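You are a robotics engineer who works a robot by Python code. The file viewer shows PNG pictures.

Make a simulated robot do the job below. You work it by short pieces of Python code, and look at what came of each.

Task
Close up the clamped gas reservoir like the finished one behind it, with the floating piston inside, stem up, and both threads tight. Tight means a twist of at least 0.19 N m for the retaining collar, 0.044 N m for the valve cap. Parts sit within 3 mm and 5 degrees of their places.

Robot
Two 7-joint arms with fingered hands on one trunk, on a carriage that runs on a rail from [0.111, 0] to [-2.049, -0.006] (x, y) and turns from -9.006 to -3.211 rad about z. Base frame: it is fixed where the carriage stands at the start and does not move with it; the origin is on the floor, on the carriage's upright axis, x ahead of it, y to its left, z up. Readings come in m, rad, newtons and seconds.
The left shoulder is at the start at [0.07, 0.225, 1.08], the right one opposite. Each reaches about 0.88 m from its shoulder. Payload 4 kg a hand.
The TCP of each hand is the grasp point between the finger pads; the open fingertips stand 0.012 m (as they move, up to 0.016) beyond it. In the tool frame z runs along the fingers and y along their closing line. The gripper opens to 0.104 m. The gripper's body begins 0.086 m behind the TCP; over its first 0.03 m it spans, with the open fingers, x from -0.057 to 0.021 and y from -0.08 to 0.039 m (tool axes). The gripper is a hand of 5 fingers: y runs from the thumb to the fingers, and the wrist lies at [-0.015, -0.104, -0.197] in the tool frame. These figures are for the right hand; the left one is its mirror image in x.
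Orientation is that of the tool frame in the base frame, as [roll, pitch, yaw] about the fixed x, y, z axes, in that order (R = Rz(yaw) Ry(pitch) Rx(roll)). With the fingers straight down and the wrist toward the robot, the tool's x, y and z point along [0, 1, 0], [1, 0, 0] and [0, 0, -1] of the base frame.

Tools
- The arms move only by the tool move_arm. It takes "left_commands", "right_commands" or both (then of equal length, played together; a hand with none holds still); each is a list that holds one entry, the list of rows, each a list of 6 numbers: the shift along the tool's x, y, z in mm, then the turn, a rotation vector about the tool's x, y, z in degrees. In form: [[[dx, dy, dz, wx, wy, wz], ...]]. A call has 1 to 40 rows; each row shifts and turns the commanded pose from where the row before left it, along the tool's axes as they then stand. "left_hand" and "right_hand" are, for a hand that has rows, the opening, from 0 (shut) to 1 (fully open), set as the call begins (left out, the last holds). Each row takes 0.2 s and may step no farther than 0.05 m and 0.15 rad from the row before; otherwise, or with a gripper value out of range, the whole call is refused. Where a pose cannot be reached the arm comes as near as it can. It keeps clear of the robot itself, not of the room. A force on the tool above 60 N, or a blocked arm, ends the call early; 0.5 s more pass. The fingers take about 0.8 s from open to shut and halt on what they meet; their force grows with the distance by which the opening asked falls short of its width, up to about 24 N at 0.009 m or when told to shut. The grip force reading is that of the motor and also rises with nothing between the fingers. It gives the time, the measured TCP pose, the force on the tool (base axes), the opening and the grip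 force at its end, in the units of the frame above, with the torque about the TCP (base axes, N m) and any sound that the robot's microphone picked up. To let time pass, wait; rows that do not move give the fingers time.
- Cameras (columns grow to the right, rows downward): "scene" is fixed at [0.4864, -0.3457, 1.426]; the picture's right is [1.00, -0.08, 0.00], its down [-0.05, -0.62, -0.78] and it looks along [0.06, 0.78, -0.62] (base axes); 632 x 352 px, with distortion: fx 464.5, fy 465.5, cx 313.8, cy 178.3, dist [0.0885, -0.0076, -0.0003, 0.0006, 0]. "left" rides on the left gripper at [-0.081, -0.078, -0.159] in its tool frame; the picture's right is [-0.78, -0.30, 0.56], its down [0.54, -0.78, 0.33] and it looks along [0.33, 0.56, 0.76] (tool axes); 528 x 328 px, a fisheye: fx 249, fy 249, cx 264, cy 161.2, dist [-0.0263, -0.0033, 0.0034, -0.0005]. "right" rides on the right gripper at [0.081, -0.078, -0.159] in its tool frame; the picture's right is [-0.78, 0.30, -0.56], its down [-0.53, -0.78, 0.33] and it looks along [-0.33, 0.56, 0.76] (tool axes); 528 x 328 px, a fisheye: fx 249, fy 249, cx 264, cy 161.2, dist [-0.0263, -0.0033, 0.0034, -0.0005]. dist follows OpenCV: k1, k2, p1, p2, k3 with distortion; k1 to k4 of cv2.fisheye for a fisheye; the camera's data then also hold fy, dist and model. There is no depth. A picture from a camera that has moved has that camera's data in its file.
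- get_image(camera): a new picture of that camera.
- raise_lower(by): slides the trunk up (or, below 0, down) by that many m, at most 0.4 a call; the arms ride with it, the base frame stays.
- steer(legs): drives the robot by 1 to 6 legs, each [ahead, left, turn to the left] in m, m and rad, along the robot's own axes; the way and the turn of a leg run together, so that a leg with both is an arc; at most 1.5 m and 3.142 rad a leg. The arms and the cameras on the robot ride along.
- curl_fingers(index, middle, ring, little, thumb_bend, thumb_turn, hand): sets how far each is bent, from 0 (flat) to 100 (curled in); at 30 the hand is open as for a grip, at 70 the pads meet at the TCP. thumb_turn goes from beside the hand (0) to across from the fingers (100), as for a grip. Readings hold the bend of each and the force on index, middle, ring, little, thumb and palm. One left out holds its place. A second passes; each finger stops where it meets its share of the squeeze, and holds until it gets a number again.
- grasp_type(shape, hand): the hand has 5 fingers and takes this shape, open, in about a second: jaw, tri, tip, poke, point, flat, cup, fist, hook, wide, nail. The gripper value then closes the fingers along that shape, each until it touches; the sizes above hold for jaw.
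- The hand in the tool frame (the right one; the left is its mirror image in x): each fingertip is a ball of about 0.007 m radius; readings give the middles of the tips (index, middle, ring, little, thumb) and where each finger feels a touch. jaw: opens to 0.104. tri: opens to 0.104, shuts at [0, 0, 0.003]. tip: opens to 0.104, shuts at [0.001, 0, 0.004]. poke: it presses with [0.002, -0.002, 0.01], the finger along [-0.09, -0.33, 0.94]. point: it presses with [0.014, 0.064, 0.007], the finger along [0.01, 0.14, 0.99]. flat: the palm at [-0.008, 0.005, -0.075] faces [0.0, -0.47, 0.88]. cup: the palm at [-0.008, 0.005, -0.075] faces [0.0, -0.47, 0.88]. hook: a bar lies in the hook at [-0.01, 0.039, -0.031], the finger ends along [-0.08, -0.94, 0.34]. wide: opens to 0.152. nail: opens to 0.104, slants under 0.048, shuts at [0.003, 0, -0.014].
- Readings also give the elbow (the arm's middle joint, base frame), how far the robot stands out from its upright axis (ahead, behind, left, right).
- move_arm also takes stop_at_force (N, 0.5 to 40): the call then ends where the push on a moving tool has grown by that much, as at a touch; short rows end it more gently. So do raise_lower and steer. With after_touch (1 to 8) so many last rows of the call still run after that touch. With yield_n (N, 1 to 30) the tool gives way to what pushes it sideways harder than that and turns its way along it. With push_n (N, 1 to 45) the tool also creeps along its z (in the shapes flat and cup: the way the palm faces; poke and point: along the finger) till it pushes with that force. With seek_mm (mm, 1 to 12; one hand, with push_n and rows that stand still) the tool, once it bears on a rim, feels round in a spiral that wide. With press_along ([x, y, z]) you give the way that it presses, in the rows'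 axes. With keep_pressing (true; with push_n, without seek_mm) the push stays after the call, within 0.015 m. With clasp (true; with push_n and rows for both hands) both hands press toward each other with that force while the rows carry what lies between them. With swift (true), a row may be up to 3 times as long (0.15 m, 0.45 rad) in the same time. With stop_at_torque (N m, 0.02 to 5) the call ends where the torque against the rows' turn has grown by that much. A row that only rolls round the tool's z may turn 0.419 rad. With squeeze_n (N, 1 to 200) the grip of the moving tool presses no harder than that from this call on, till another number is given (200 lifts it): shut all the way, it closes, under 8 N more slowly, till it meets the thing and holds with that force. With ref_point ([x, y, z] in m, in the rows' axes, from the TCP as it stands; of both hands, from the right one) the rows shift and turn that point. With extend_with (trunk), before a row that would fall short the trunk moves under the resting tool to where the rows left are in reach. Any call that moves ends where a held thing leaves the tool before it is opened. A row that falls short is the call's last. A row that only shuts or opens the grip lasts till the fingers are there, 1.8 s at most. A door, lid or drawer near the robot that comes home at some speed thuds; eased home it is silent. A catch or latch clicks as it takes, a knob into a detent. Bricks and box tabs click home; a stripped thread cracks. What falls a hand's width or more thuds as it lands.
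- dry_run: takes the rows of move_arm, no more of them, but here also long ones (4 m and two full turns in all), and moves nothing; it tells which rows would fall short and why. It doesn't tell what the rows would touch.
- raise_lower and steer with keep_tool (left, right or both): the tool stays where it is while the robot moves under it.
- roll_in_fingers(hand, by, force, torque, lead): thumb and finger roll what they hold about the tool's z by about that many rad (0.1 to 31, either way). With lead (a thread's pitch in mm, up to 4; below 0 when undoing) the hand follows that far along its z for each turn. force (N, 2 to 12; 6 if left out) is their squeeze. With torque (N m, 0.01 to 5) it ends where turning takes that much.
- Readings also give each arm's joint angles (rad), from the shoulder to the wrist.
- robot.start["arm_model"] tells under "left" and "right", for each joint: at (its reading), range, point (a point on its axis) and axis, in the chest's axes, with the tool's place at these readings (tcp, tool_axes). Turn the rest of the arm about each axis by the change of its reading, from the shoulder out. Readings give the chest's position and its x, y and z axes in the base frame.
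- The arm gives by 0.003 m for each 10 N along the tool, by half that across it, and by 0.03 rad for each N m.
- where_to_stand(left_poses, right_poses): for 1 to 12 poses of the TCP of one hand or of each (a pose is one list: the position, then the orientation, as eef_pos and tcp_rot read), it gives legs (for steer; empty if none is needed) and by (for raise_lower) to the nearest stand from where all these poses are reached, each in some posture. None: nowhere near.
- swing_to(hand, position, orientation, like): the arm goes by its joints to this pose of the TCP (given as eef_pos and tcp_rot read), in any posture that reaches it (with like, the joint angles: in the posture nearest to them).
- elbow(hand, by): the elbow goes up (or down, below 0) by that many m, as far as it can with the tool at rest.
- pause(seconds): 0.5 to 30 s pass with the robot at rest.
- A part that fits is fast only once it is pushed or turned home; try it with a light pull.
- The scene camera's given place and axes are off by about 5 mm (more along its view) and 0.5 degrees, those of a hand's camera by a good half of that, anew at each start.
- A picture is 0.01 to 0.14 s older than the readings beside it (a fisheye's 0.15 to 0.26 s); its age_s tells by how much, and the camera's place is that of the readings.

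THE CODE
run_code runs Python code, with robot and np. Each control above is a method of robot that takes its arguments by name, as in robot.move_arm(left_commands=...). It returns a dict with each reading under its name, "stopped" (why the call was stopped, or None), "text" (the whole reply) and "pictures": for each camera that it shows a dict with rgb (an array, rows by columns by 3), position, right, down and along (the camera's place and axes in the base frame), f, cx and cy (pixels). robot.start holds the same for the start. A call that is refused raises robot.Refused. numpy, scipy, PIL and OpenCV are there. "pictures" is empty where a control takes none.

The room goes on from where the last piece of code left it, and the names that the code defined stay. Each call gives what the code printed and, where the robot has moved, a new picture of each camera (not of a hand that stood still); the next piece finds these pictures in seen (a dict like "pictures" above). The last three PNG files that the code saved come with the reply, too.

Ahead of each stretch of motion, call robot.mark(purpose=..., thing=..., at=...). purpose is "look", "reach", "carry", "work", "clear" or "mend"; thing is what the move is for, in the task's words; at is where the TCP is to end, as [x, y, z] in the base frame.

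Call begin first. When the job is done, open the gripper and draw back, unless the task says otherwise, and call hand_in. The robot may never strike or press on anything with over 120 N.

Request:
begin()

```text
The code runs in /workdir/runs/start0.
clock: 0.0
left_eef_pos: [0.3877, 0.4066, 1.0525]
left_tcp_rot: [3.141, 0.0, 1.57]
left_ft_force: [-0.2, 0.0, 0.8]
left_wrist_torque: [0.01, -0.01, 0.0]
left_opening: 0.1035
left_grasp_force: 0.0
left_shape: jaw
left_bend: [30.0, 30.0, 30.0, 30.0, 30.0, 97.0]
left_finger forces: [0.0, 0.0, 0.0, 0.1, 0.1, 0.0]
left_fingertips: [[-0.0055, 0.0571, 0.003], [0.0113, 0.0587, 0.0042], [0.0281, 0.0596, -0.0004], [0.043, 0.0572, -0.0192], [0.0002, -0.0597, 0.0019]]
left_joint angles: [-0.115, 1.431, 0.85, 2.196, 1.538, -1.698, 0.522]
left_elbow: [0.0768, 0.5631, 1.0473]
right_eef_pos: [0.5202, 0.0195, 1.1212]
right_tcp_rot: [-3.141, 0.0, 1.571]
right_ft_force: [0.4, 0.0, 0.1]
right_wrist_torque: [-0.02, 0.0, 0.02]
right_opening: 0.1035
right_grasp_force: 0.0
right_shape: jaw
right_bend: [30.0, 30.0, 30.0, 30.0, 30.0, 97.0]
right_finger forces: [0.0, 0.0, 0.0, 0.0, 0.1, 0.1]
right_fingertips: [[0.0069, 0.0584, 0.0032], [-0.0109, 0.0591, 0.0039], [-0.0279, 0.0585, -0.0006], [-0.0429, 0.0566, -0.0187], [-0.0008, -0.0594, 0.002]]
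right_joint angles: [1.915, 0.251, -1.251, 1.648, -1.854, 1.826, -1.831]
right_elbow: [0.3841, -0.2917, 1.1971]
trunk travel left (down, up): [-0.575, 0.365]
robot x, y, heading: [-0.0021, -0.0008, 0.0]
stands out: [0.596, 2.269, 0.633, 0.359]
chest position: [-0.001, -0.0007, 1.0806]
chest axes: [[1.0, 0.0, 0.0], [0.0, 1.0, 0.0], [0.0, 0.0, 1.0]]
at 0 s; pictures: scene, right, left
```

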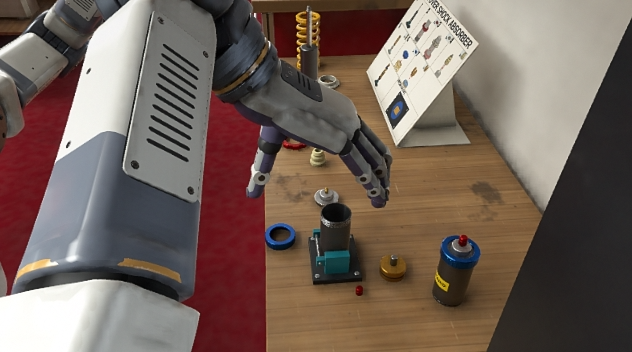

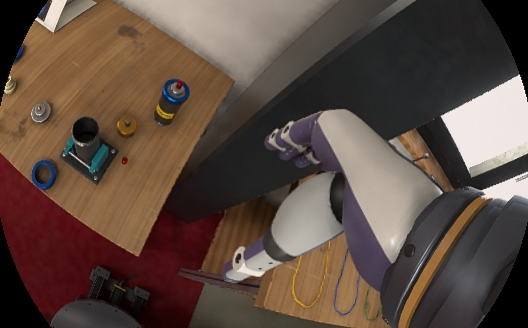

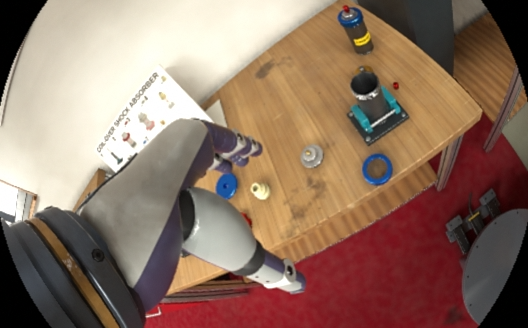

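```python
import numpy as np, cv2
from PIL import Image
st=robot.start
print(st.keys())
for k,p in st['pictures'].items():
    print(k,{a:(b if a!='rgb' else b.shape) for a,b in p.items()})
print(st['arm_model'])
def crop(p,box,s,name):
    im=Image.fromarray(p['rgb']).crop(box); im=im.resize((int(im.width*s),int(im.height*s)),Image.BICUBIC); im.save(name)
P=st['pictures']
crop(P['scene'],(250,160,510,330),5,'a.png')
crop(P['right'],(10,60,210,210),6,'b.png')
crop(P['left'],(280,0,440,200),6,'c.png')
```

```text
dict_keys(['stopped', 'text', 'clock', 'left_eef_pos', 'left_tcp_rot', 'left_ft_force', 'left_wrist_torque', 'left_opening', 'left_grasp_force', 'left_shape', 'left_bend', 'left_finger forces', 'left_fingertips', 'left_joint angles', 'left_elbow', 'right_eef_pos', 'right_tcp_rot', 'right_ft_force', 'right_wrist_torque', 'right_opening', 'right_grasp_force', 'right_shape', 'right_bend', 'right_finger forces', 'right_fingertips', 'right_joint angles', 'right_elbow', 'trunk travel left (down, up)', 'robot x, y, heading', 'stands out', 'chest position', 'chest axes', 'pictures', 'arm_model'])
scene {'position': array([ 0.4864, -0.3457,  1.426 ]), 'right': array([ 0.9969, -0.0785,  0.    ]), 'down': array([-0.0488, -0.6206, -0.7826]), 'along': array([ 0.0614,  0.7802, -0.6225]), 'f': 464.5, 'cx': 313.8, 'cy': 178.3, 'fy': 465.5, 'dist': array([ 0.0885, -0.0076, -0.0003,  0.0006,  0.    ]), 'model': 'radial', 'age_s': 0.091, 'rgb': (352, 632, 3)}
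right {'position': array([0.4415, 0.1016, 1.2795]), 'right': array([ 0.2954, -0.777 ,  0.5558]), 'down': array([-0.7771, -0.5338, -0.3332]), 'along': array([ 0.5556, -0.3335, -0.7616]), 'f': 249.0, 'cx': 264.0, 'cy': 161.2, 'fy': 249.0, 'dist': array([-0.0263, -0.0033,  0.0034, -0.0005]), 'model': 'fisheye', 'age_s': 0.219, 'rgb': (328, 528, 3)}
left {'position': array([0.3114, 0.3263, 1.2102]), 'right': array([-0.2966, -0.7762, -0.5563]), 'down': array([-0.776 ,  0.5355, -0.3334]), 'along': array([ 0.5566,  0.3328, -0.7611]), 'f': 249.0, 'cx': 264.0, 'cy': 161.2, 'fy': 249.0, 'dist': array([-0.0263, -0.0033,  0.0034, -0.0005]), 'model': 'fisheye', 'age_s': 0.189, 'rgb': (328, 528, 3)}
{'left': {'at': [-0.11502, 1.431, 0.85015, 2.1958, 1.53746, -1.69838, 0.5215], 'range': [[-1.15192, 2.96706], [-0.40143, 2.56563], [-2.56563, 2.56563], [0.03491, 2.51327], [-2.86234, 2.86234], [-2.00713, 2.00713], [-3.00197, 3.00197]], 'point': [[0.07, 0.155, 0.0], [0.07, 0.225, 0.0], [0.0684, 0.326, -0.0141], [0.0794, 0.5638, -0.0338], [0.1503, 0.5304, 0.0351], [0.2831, 0.4228, 0.1698], [0.3162, 0.4228, 0.1259]], 'axis': [[0.0, -1.0, 0.0], [0.9934, 0.0, -0.1148], [0.016, -0.9903, 0.1384], [0.6713, -0.0919, -0.7354], [-0.6102, 0.4946, -0.6189], [-0.398, -0.8668, -0.3002], [-0.6018, -0.0003, 0.7987]], 'slides': [False, False, False, False, False, False, False], 'tcp': [0.3875, 0.4079, -0.0275], 'tool_axes': [[0.0001, 1.0, 0.0005], [1.0, -0.0001, -0.0001], [-0.0001, 0.0005, -1.0]]}, 'right': {'at': [1.91463, 0.25203, -1.2507, 1.64672, -1.85302, 1.82474, -1.82998], 'range': [[-1.15192, 2.96706], [-0.40143, 2.56563], [-2.56563, 2.56563], [0.03491, 2.51327], [-2.86234, 2.86234], [-2.00713, 2.00713], [-3.00197, 3.00197]], 'point': [[0.07, -0.155, 0.0], [0.07, -0.225, 0.0], [0.163, -0.2504, 0.0333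], [0.3823, -0.2914, 0.1185], [0.4055, -0.1992, 0.1615], [0.4158, 0.0044, 0.2377], [0.4489, 0.0044, 0.1938]], 'axis': [[0.0, -1.0, 0.0], [0.3371, 0.0, -0.9415], [0.9117, -0.2494, 0.3265], [-0.3939, -0.3048, 0.8672], [0.0472, 0.9355, 0.3502], [-0.772, 0.2567, -0.5815], [0.6017, 0.0, -0.7987]], 'slides': [False, False, False, False, False, False, False], 'tcp': [0.5202, 0.0194, 0.0404], 'tool_axes': [[0.0003, 1.0, 0.0002], [1.0, -0.0003, -0.0002], [-0.0002, 0.0002, -1.0]]}}
at 0 s; pictures: a.png, b.png, c.png
```

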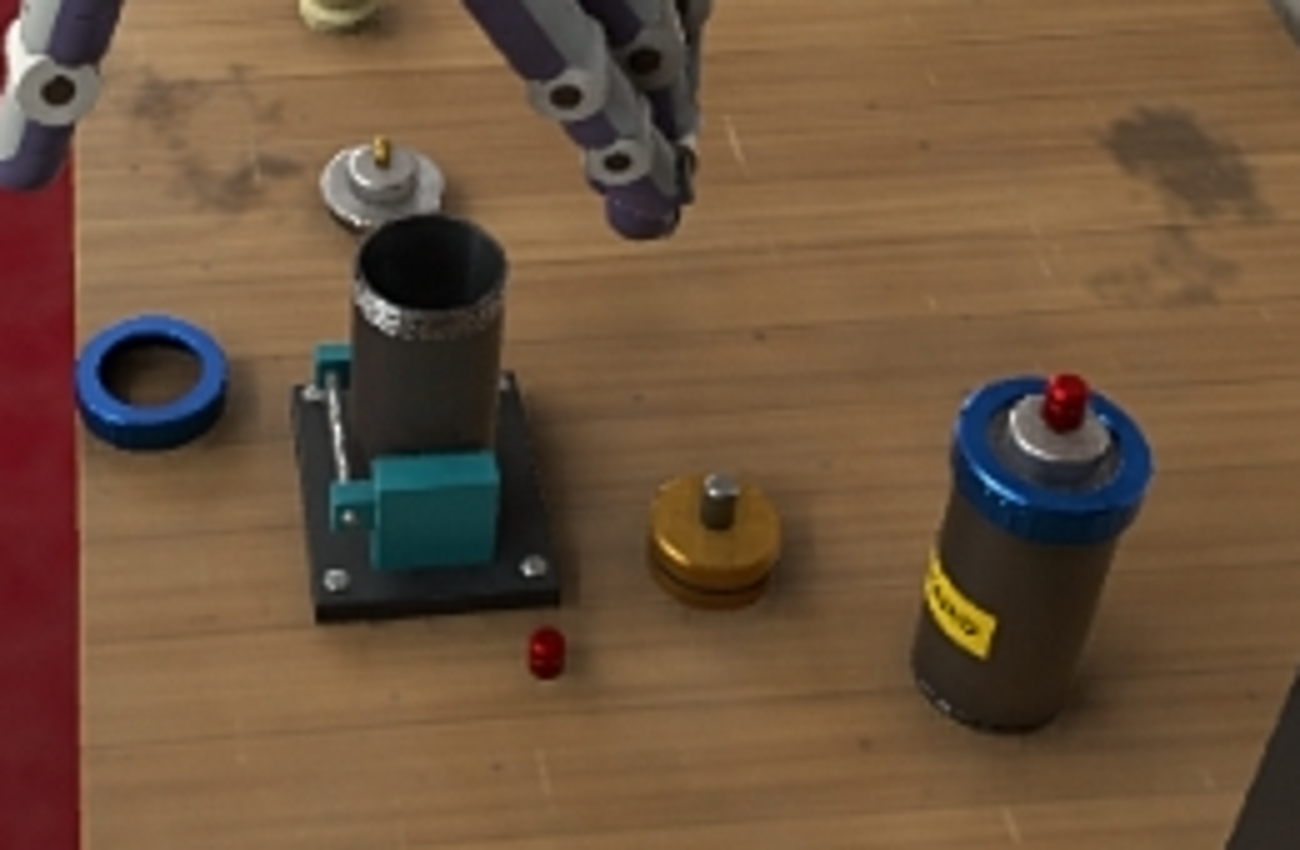

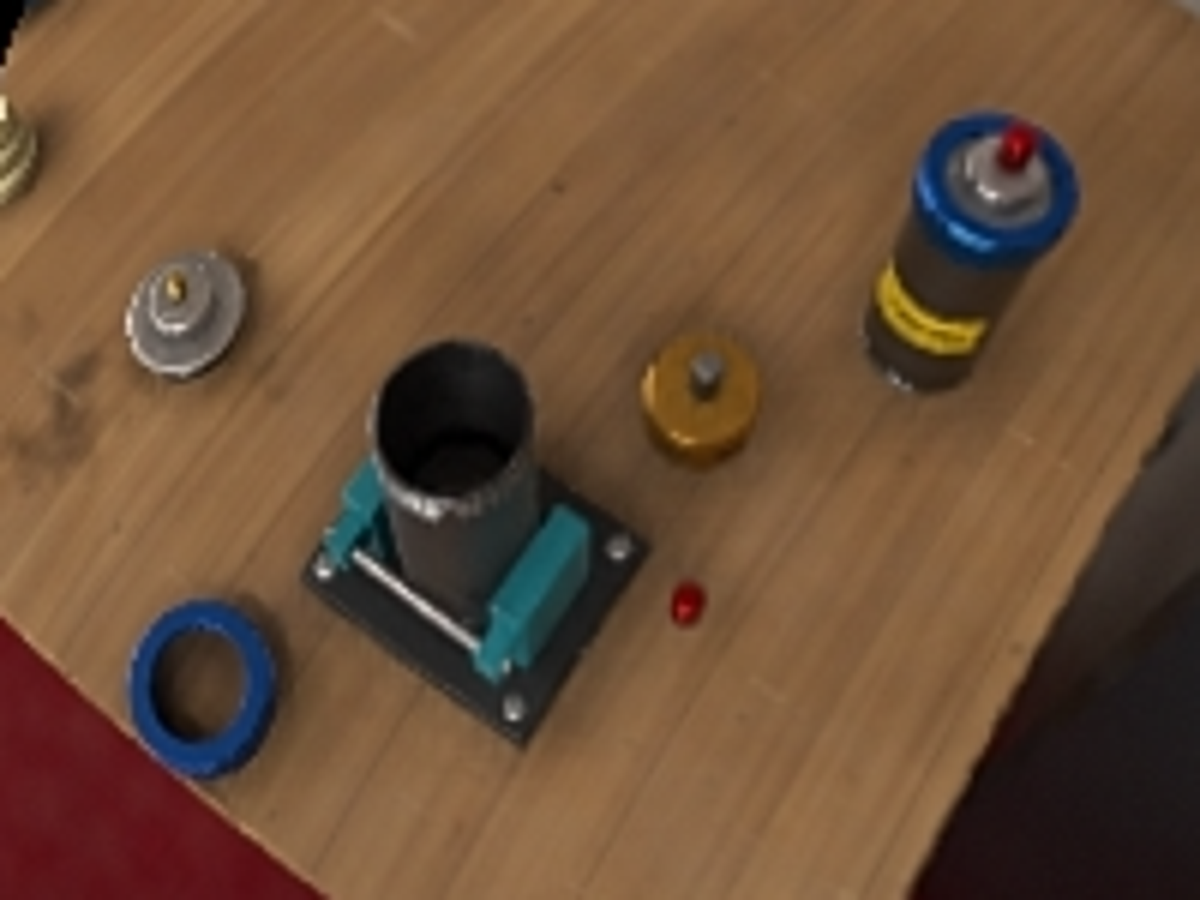

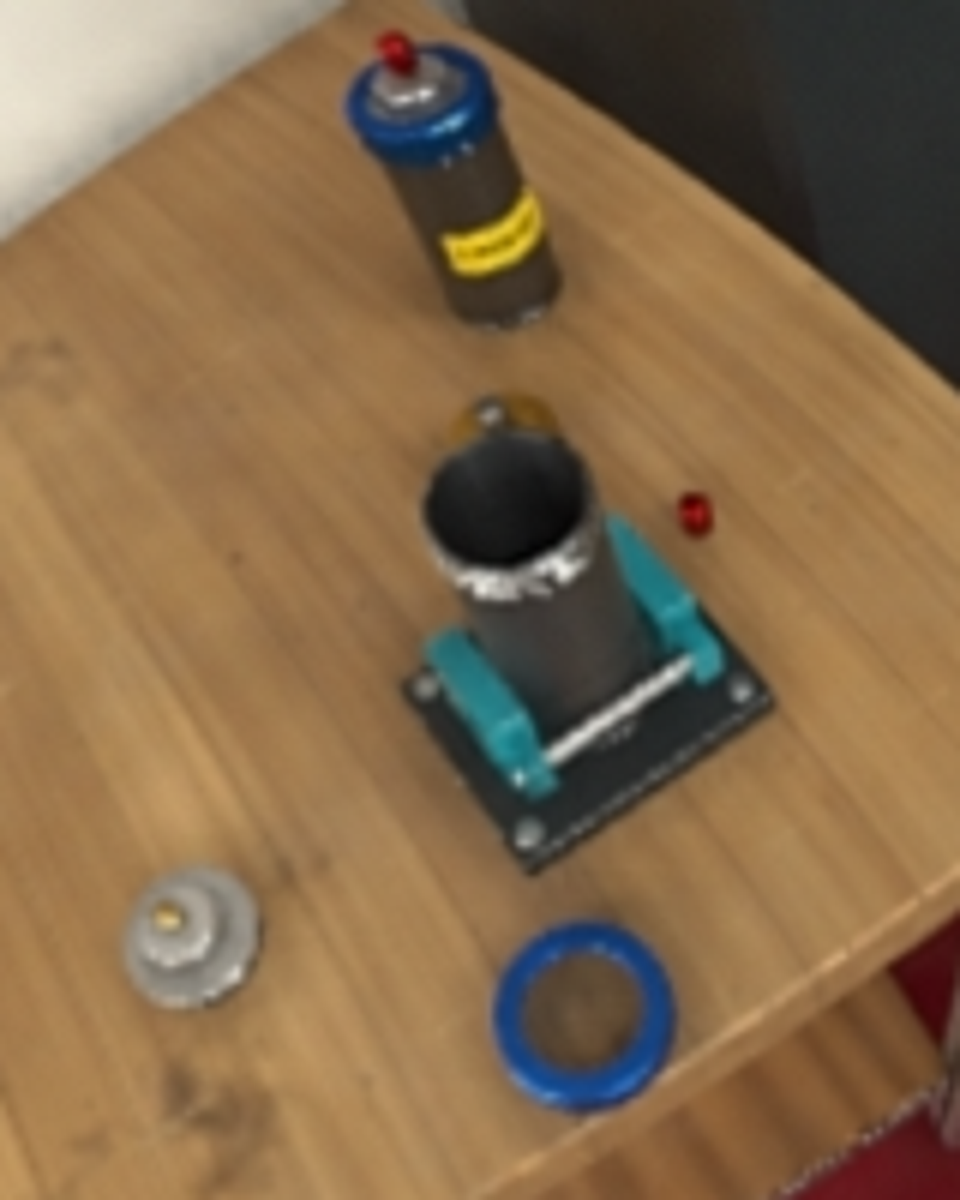

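```python
from scipy.spatial.transform import Rotation as Rot
from scipy.optimize import least_squares
def Rcam(p): 
    M=np.array([p['right'],p['down'],p['along']]); U,S,Vt=np.linalg.svd(M); return U@Vt
def Kmat(p): return np.array([[p['f'],0,p['cx']],[0,p['fy'],p['cy']],[0,0,1.]])
def ray(p,uv):
    uv=np.array(uv,float).reshape(-1,1,2)
    if p['model']=='fisheye': n=cv2.fisheye.undistortPoints(uv,Kmat(p),np.array(p['dist']))
    else: n=cv2.undistortPoints(uv,Kmat(p),np.array(p['dist']))
    n=n.reshape(-1,2); d=np.c_[n,np.ones(len(n))]@Rcam(p); d/=np.linalg.norm(d,axis=1)[:,None]
    return d[0] if len(d)==1 else d
def proj(p,X):
    X=np.array(X,float).reshape(-1,3); c=(X-p['position'])@Rcam(p).T
    if p['model']=='fisheye':
        r=np.hypot(c[:,0],c[:,1]); th=np.arctan2(r,c[:,2]); k=p['dist']
        td=th*(1+k[0]*th**2+k[1]*th**4+k[2]*th**6+k[3]*th**8)
        uv=np.c_[p['f']*td*c[:,0]/r+p['cx'],p['fy']*td*c[:,1]/r+p['cy']]
    else:
        uv=cv2.projectPoints(c,np.zeros(3),np.zeros(3),Kmat(p),np.array(p['dist']))[0].reshape(-1,2)
    return uv[0] if len(uv)==1 else uv
def tri(obs):
    A=np.zeros((3,3));b=np.zeros(3)
    for p,uv in obs:
        d=ray(p,uv);M=np.eye(3)-np.outer(d,d);A+=M;b+=M@p['position']
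    X=np.linalg.solve(A,b)
    return X,[np.round(proj(p,X)-uv,1) for p,uv in obs]
def onz(p,uv,z):
    d=ray(p,uv); return p['position']+d*(z-p['position'][2])/d[2]
def snap(cam,n=6):
    ps=[robot.get_image(camera=cam)['pictures'][cam] for i in range(n)]
    q=dict(ps[-1]); q['rgb']=np.mean([a['rgb'] for a in ps],0).round().astype(np.uint8); return q
S0=snap('scene');R0=snap('right');L0=snap('left')
s=lambda x,y:(250+x/5-.5,160+y/5-.5)
r=lambda x,y:(10+x/6-.5,60+y/6-.5)
l=lambda x,y:(280+x/6-.5,y/6-.5)
pts={'tube top':((432,262),(452,418),(508,500)),'piston stem top':((720,486),(707,366),(490,411)),'valve top':((382,144),(174,283),(165,914)),
'collar top':((152,370),(199,686),(584,1018)),'cap':((546,652),(688,603),(695,513)),'fin cap':((1066,400),(1017,146),(397,52)),
'boltA':((335,579),(513,706),(741,690)),'boltC':((313,392),(322,566),(528,832))}
for k,(a,b,c) in pts.items():
    print(k,*tri([(S0,s(*a)),(R0,r(*b)),(L0,l(*c))]))
crop(S0,(355,0,495,150),7,'a.png');crop(L0,(90,55,220,180),8,'b.png');crop(S0,(255,180,415,305),8,'c.png')
print(robot.get_image(camera='scene')['text'])
```

```text
tube top [0.57543603 0.25174628 0.87349516] [array([ 1.8, -0.9]), array([-0.8,  2.9]), array([-0.9, -0.5])]
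piston stem top [0.67742891 0.21547901 0.79128392] [array([ 1.2, -1.3]), array([0. , 2.3]), array([-0.8, -0. ])]
valve top [0.57623917 0.41355914 0.79299157] [array([ 1.9, -0.7]), array([-1.2,  2.2]), array([-0.2, -0.5])]
collar top [0.47594658 0.31439879 0.76514557] [array([ 2.6, -0.8]), array([-0.9,  3. ]), array([-0.5, -0.2])]
cap [0.61115543 0.17456299 0.75714591] [array([ 2.1, -1.9]), array([0.2, 2.7]), array([-0.5,  0.4])]
fin cap [0.76421882 0.15961744 0.88615241] [array([ 0.2, -1.2]), array([0.7, 1.9]), array([-1.1,  0.2])]
boltA [0.54005113 0.207786   0.76272595] [array([ 2.8, -1.7]), array([-0.2,  3.4]), array([-0.6,  0.2])]
boltC [0.53850721 0.29722513 0.76750912] [array([ 2.5, -1.6]), array([-0.2,  2.8]), array([-0.2,  0.4])]
taken
at 0 s; pictures: a.png, b.png, c.png
```

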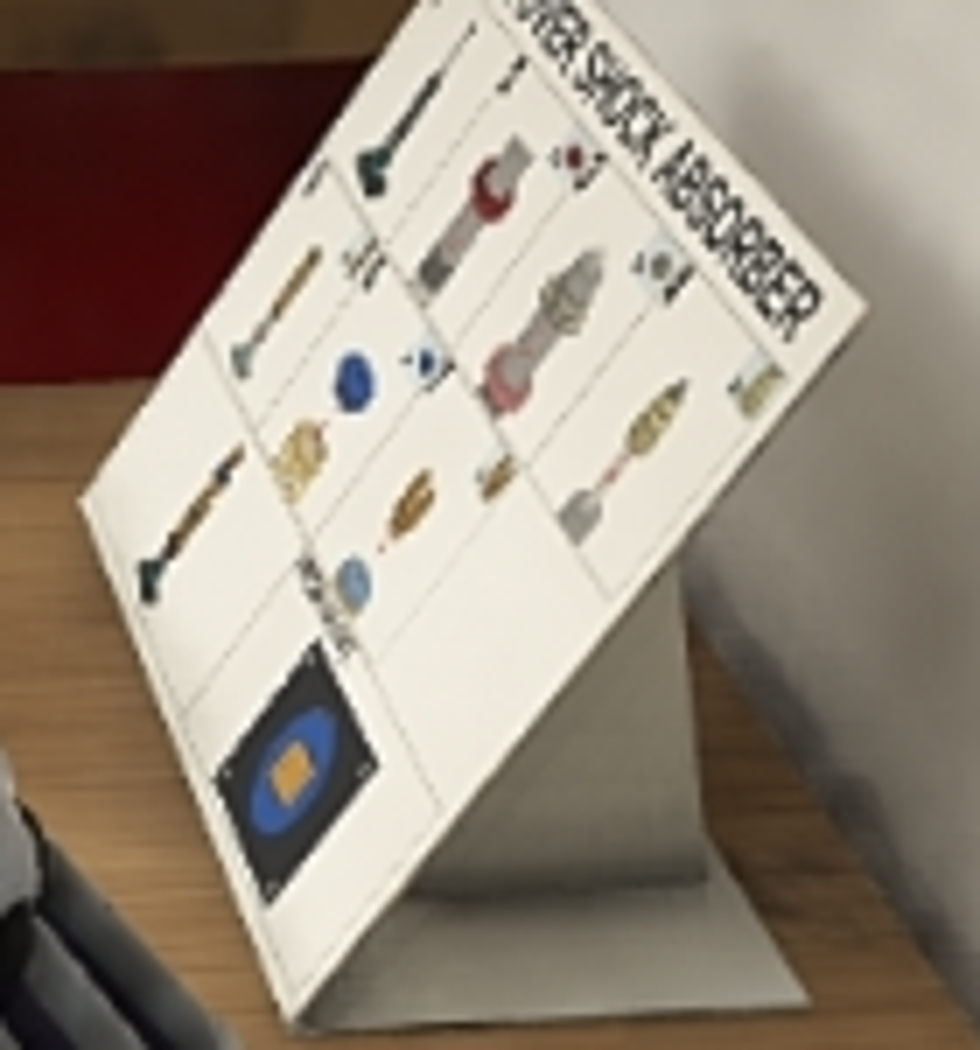

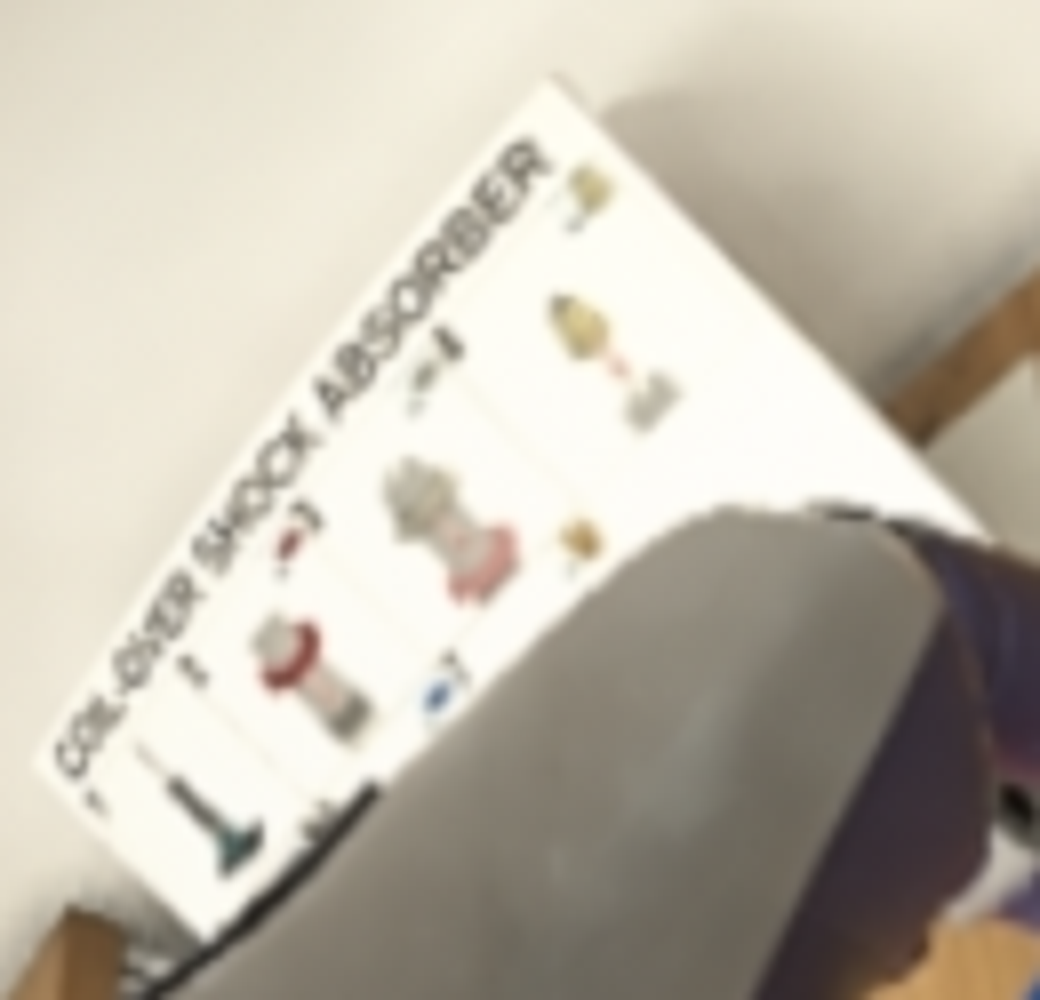

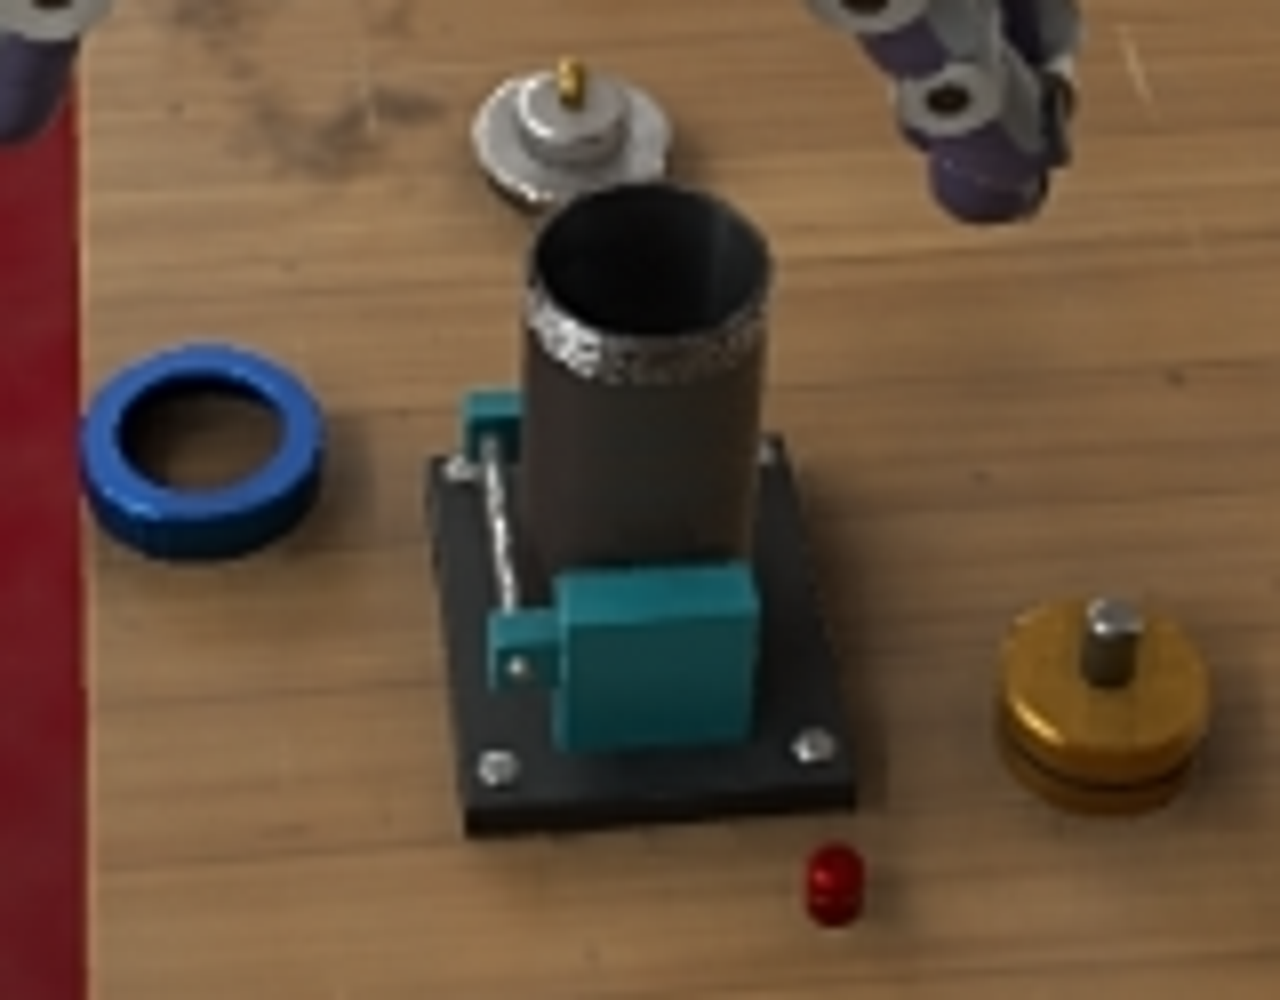

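```python
def cropg(p,box,s,name=None,gamma=1.0,over=None,grid=False):
    a=p['rgb'].astype(float)/255
    im=Image.fromarray((255*a**gamma).clip(0,255).astype(np.uint8)).crop(box)
    im=np.array(im.resize((int(im.width*s),int(im.height*s)),Image.LANCZOS))
    if over:
        for X in over:
            uv=np.atleast_2d(proj(p,X)); q=(uv+.5-np.array(box[:2]))*s
            for u,v in q: cv2.circle(im,(int(round(u)),int(round(v))),1 if len(q)>1 else 3,(0,255,0),-1)
    if name: Image.fromarray(im).save(name)
    return im
S0=snap('scene',12);R0=snap('right',12);L0=snap('left',12)
cropg(R0,(55,105,145,190),12,'a.png',0.5)
cropg(S0,(425,225,495,315),12,'b.png',0.7)
cropg(L0,(335,55,415,150),12,'c.png',0.5)
```

```text
at 0 s; pictures: a.png, b.png, c.png
```

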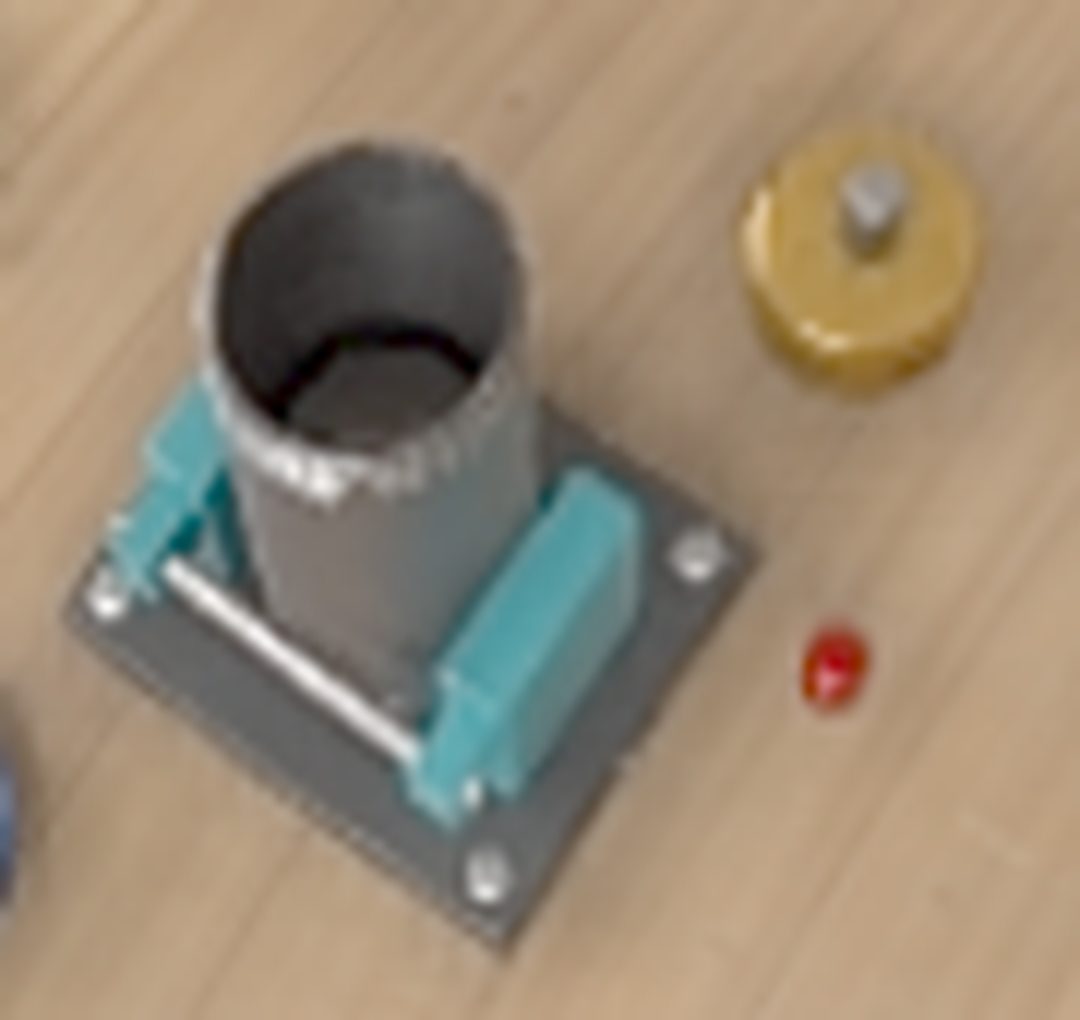

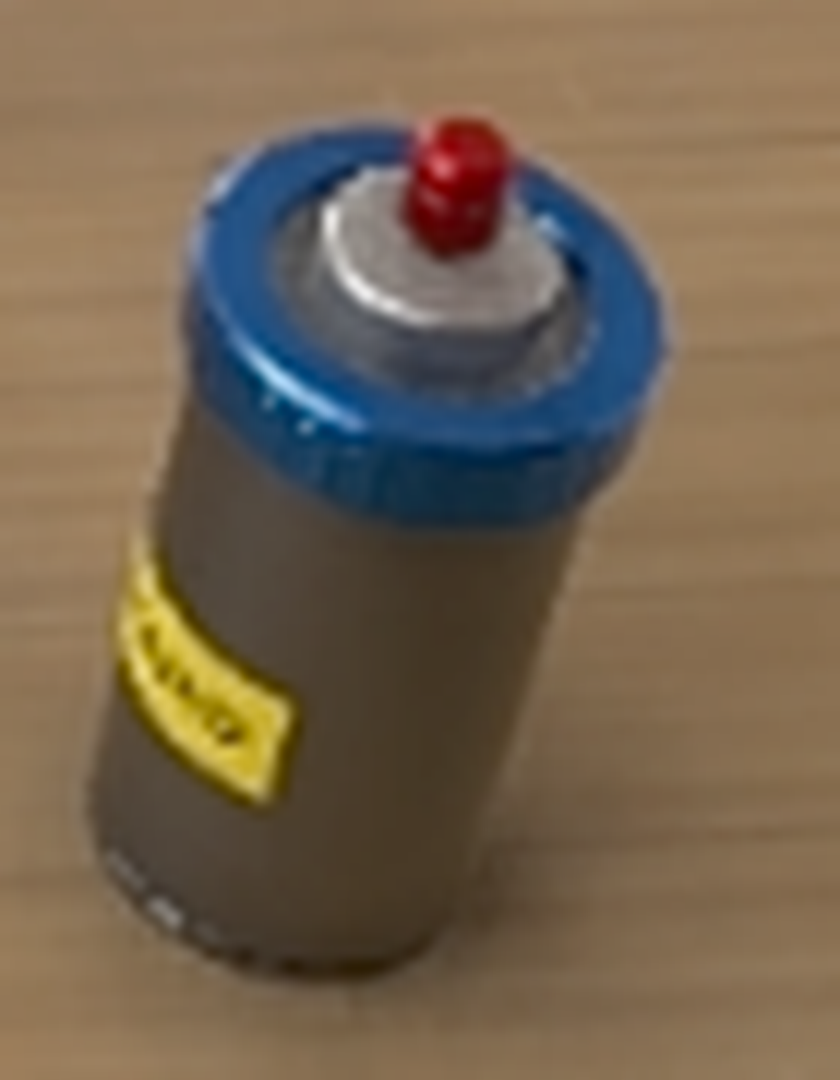

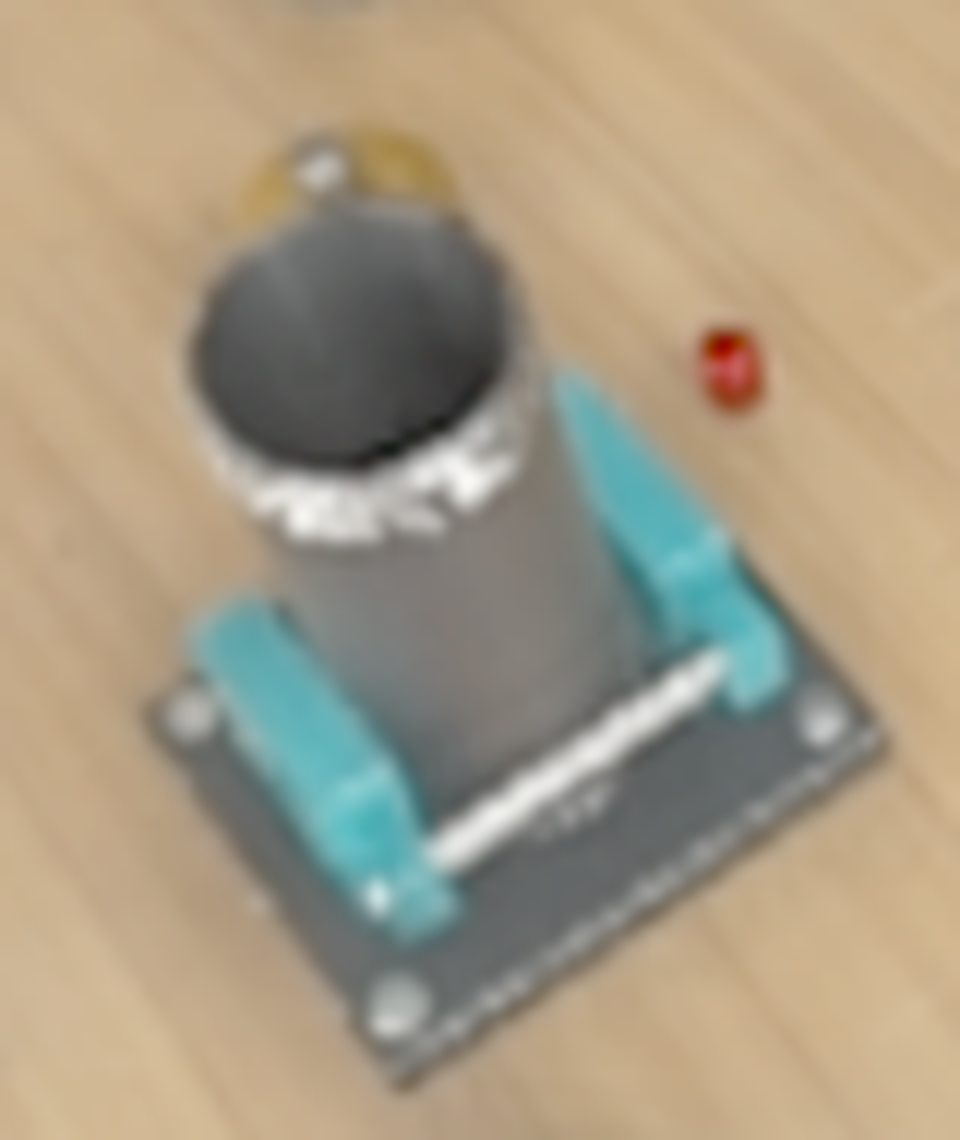

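```python
CAL={k:np.zeros(6) for k in('scene','left','right')}
S0['cam']='scene';R0['cam']='right';L0['cam']='left'
_snap=snap
def snap(cam,n=6):
    q=_snap(cam,n);q['cam']=cam;return q
def cor(p,c=None):
    c=CAL[p['cam']] if c is None else c[p['cam']]
    R=Rcam(p); q=dict(p); q['position']=p['position']+R.T@c[:3]
    R2=Rot.from_rotvec(c[3:]).as_matrix().T@R
    q['right'],q['down'],q['along']=R2; return q
s8=lambda x,y:(255+x/8-.5,180+y/8-.5)
r12=lambda x,y:(55+x/12-.5,105+y/12-.5)
l12=lambda x,y:(335+x/12-.5,55+y/12-.5)
PO={'tube':[(S0,s8(651,262)),(R0,r12(367,298)),(L0,l12(352,338))],
'pstem':[(S0,s8(1114,615)),(R0,r12(875,195)),(L0,l12(322,168))],
'valve':[(S0,s8(571,66)),(R0,r(174,283)),(L0,l(165,914))],
'collar':[(S0,s8(203,433)),(R0,r(199,686)),(L0,l(584,1018))],
'cap':[(S0,s8(835,885)),(R0,r12(835,668)),(L0,l12(732,368))],
'fcap':[(S0,s(1066,401)),(R0,r(1017,146)),(L0,l(397,52))],
'bA':[(S0,s8(497,768)),(R0,r12(487,875)),(L0,l12(822,717))],
'bB':[(S0,s8(813,746)),(R0,r12(697,555))],
'bC':[(S0,s8(459,466)),(R0,r12(108,595)),(L0,l12(398,1007))],
'bD':[(S0,s8(762,452)),(L0,l12(190,715))],
'spot':[(S0,s8(1175,377)),(R0,r12(517,100)),(L0,l(237,556))],
}
sig={'scene':np.r_[.004,.004,.007,[np.radians(.4)]*3],'left':np.r_[.0025,.0025,.004,[np.radians(.25)]*3],'right':np.r_[.0025,.0025,.004,[np.radians(.25)]*3]}
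names=list(PO);cams=list(CAL)
def f(x):
    c={k:x[6*i:6*i+6] for i,k in enumerate(cams)};res=[c[k]/sig[k] for k in cams]
    for i,n in enumerate(names):
        for p,uv in PO[n]: res.append((proj(cor(p,c),x[18+3*i:21+3*i])-uv)/.4)
    return np.concatenate(res)
x0=np.r_[np.zeros(18),np.concatenate([tri(PO[n])[0] for n in names])]
o=least_squares(f,x0,x_scale=.01);x=o.x
for i,k in enumerate(cams): CAL[k]=x[6*i:6*i+6];print(k,np.round(CAL[k][:3]*1e3,1),np.round(np.degrees(CAL[k][3:]),2))
cov=np.linalg.inv(o.jac.T@o.jac);sd=np.sqrt(np.diag(cov))
for i,n in enumerate(names): print(n,x[18+3*i:21+3*i].round(4),(sd[18+3*i:21+3*i]*1e3).round(1))
print(np.abs(o.fun[18:]).max()*.4)
PT={n:x[18+3*i:21+3*i] for i,n in enumerate(names)}
def circ(c,z,r_,n=60):
    t=np.linspace(0,2*np.pi,n,endpoint=False);return np.c_[c[0]+r_*np.cos(t),c[1]+r_*np.sin(t),np.full(n,z)]
cropg(S0,(255,180,350,260),12,'a.png',0.8);cropg(S0,(345,245,415,305),16,'b.png',0.8)
```

```text
scene [23.  -8.5 26.4] [-0.75 -0.88  1.09]
left [-6.3 -1.2 10.6] [-0.39  0.74  0.03]
right [ 2.5 16.8 -9.8] [1.12 0.33 1.16]
tube [0.5807 0.2563 0.8647] [3.2 2.4 5. ]
pstem [0.6812 0.219  0.784 ] [4.2 2.5 6. ]
valve [0.5809 0.4197 0.7844] [3.7 3.7 6.6]
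collar [0.479  0.3189 0.7595] [2.9 2.8 6.5]
cap [0.6137 0.1775 0.7518] [3.6 2.5 6.2]
fcap [0.7683 0.1613 0.88  ] [4.8 2.4 4.9]
bA [0.5429 0.2109 0.7582] [3.1 2.4 6.1]
bB [0.6144 0.2107 0.7584] [3.7 2.7 6.4]
bC [0.5416 0.3013 0.7609] [3.2 2.7 6.4]
bD [0.614  0.3007 0.7569] [3.8 2.8 6.5]
spot [0.7129 0.324  0.7395] [4.8 3.1 6.9]
12.19011419491504
at 0 s; pictures: a.png, b.png
```

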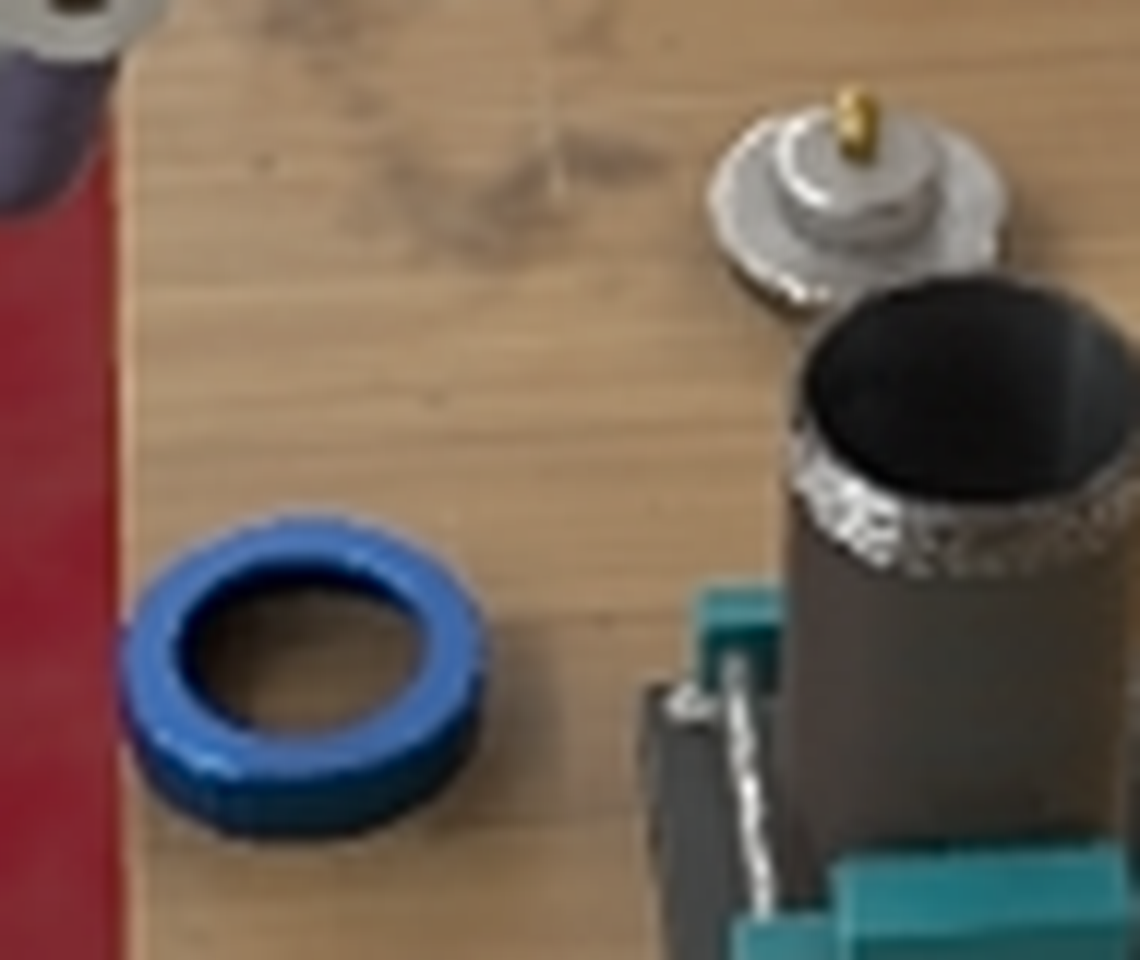

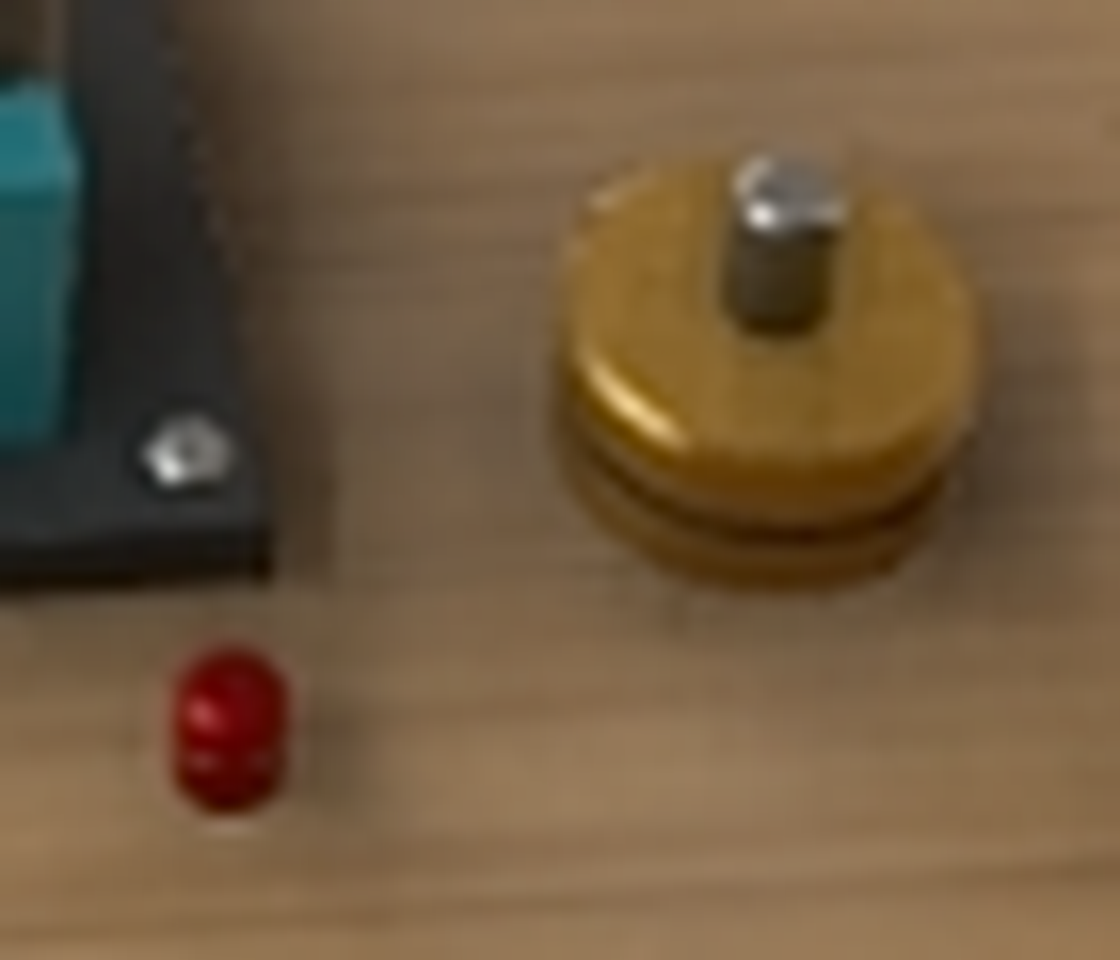

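```python
del PO['spot'];names=list(PO)
x0=np.r_[np.zeros(18),np.concatenate([tri(PO[n])[0] for n in names])]
o=least_squares(f,x0,x_scale=.01);x=o.x
for i,k in enumerate(cams): CAL[k]=x[6*i:6*i+6];print(k,np.round(CAL[k][:3]*1e3,1),np.round(np.degrees(CAL[k][3:]),2))
cov=np.linalg.inv(o.jac.T@o.jac);sd=np.sqrt(np.diag(cov))
for i,n in enumerate(names): print(n,x[18+3*i:21+3*i].round(4),(sd[18+3*i:21+3*i]*1e3).round(1))
print(np.abs(o.fun[18:]).max()*.4)
PT={n:x[18+3*i:21+3*i] for i,n in enumerate(names)}
def Rtool(rd,h): return Rot.from_euler('xyz',rd[h+'_tcp_rot']).as_matrix()
def tips(rd,h): return np.array(rd[h+'_eef_pos'])+np.array(rd[h+'_fingertips'])@Rtool(rd,h).T
def ball(p,X,rad=.007,n=24):
    d=X-p['position'];d/=np.linalg.norm(d);a=np.cross(d,[0,0,1.]);a/=np.linalg.norm(a);b=np.cross(d,a)
    t=np.linspace(0,2*np.pi,n,endpoint=False);return X+rad*(np.outer(np.cos(t),a)+np.outer(np.sin(t),b))
p=cor(S0);cropg(p,(235,140,405,220),7,'a.png',0.7,[ball(p,X) for X in tips(st,'right')])
p=cor(L0);cropg(p,(190,120,320,305),6,'b.png',0.7,[ball(p,X) for X in tips(st,'left')])
p=cor(R0);cropg(p,(210,110,340,295),6,'c.png',0.7,[ball(p,X) for X in tips(st,'right')])
```

```text
scene [ 3.5  0.3 10.8] [-0.22  0.38 -0.02]
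left [-1.5  1.   2.4] [-0.11 -0.2  -0.03]
right [ 2.4  2.4 -2.2] [-0.17  0.1  -0.03]
tube [0.5814 0.2538 0.8645] [3.2 2.4 5. ]
pstem [0.6841 0.2173 0.7821] [4.2 2.5 6. ]
valve [0.5828 0.4201 0.7814] [3.7 3.7 6.7]
collar [0.4803 0.318  0.7544] [2.9 2.8 6.6]
cap [0.6165 0.1753 0.7482] [3.7 2.5 6.3]
fcap [0.7712 0.1601 0.8794] [4.8 2.4 4.9]
bA [0.5448 0.2087 0.7541] [3.2 2.4 6.2]
bB [0.6167 0.2092 0.754 ] [3.7 2.7 6.5]
bC [0.5435 0.3001 0.7571] [3.3 2.7 6.4]
bD [0.6181 0.3007 0.7545] [3.9 2.9 6.5]
0.3741925449505743
at 0 s; pictures: a.png, b.png, c.png
```

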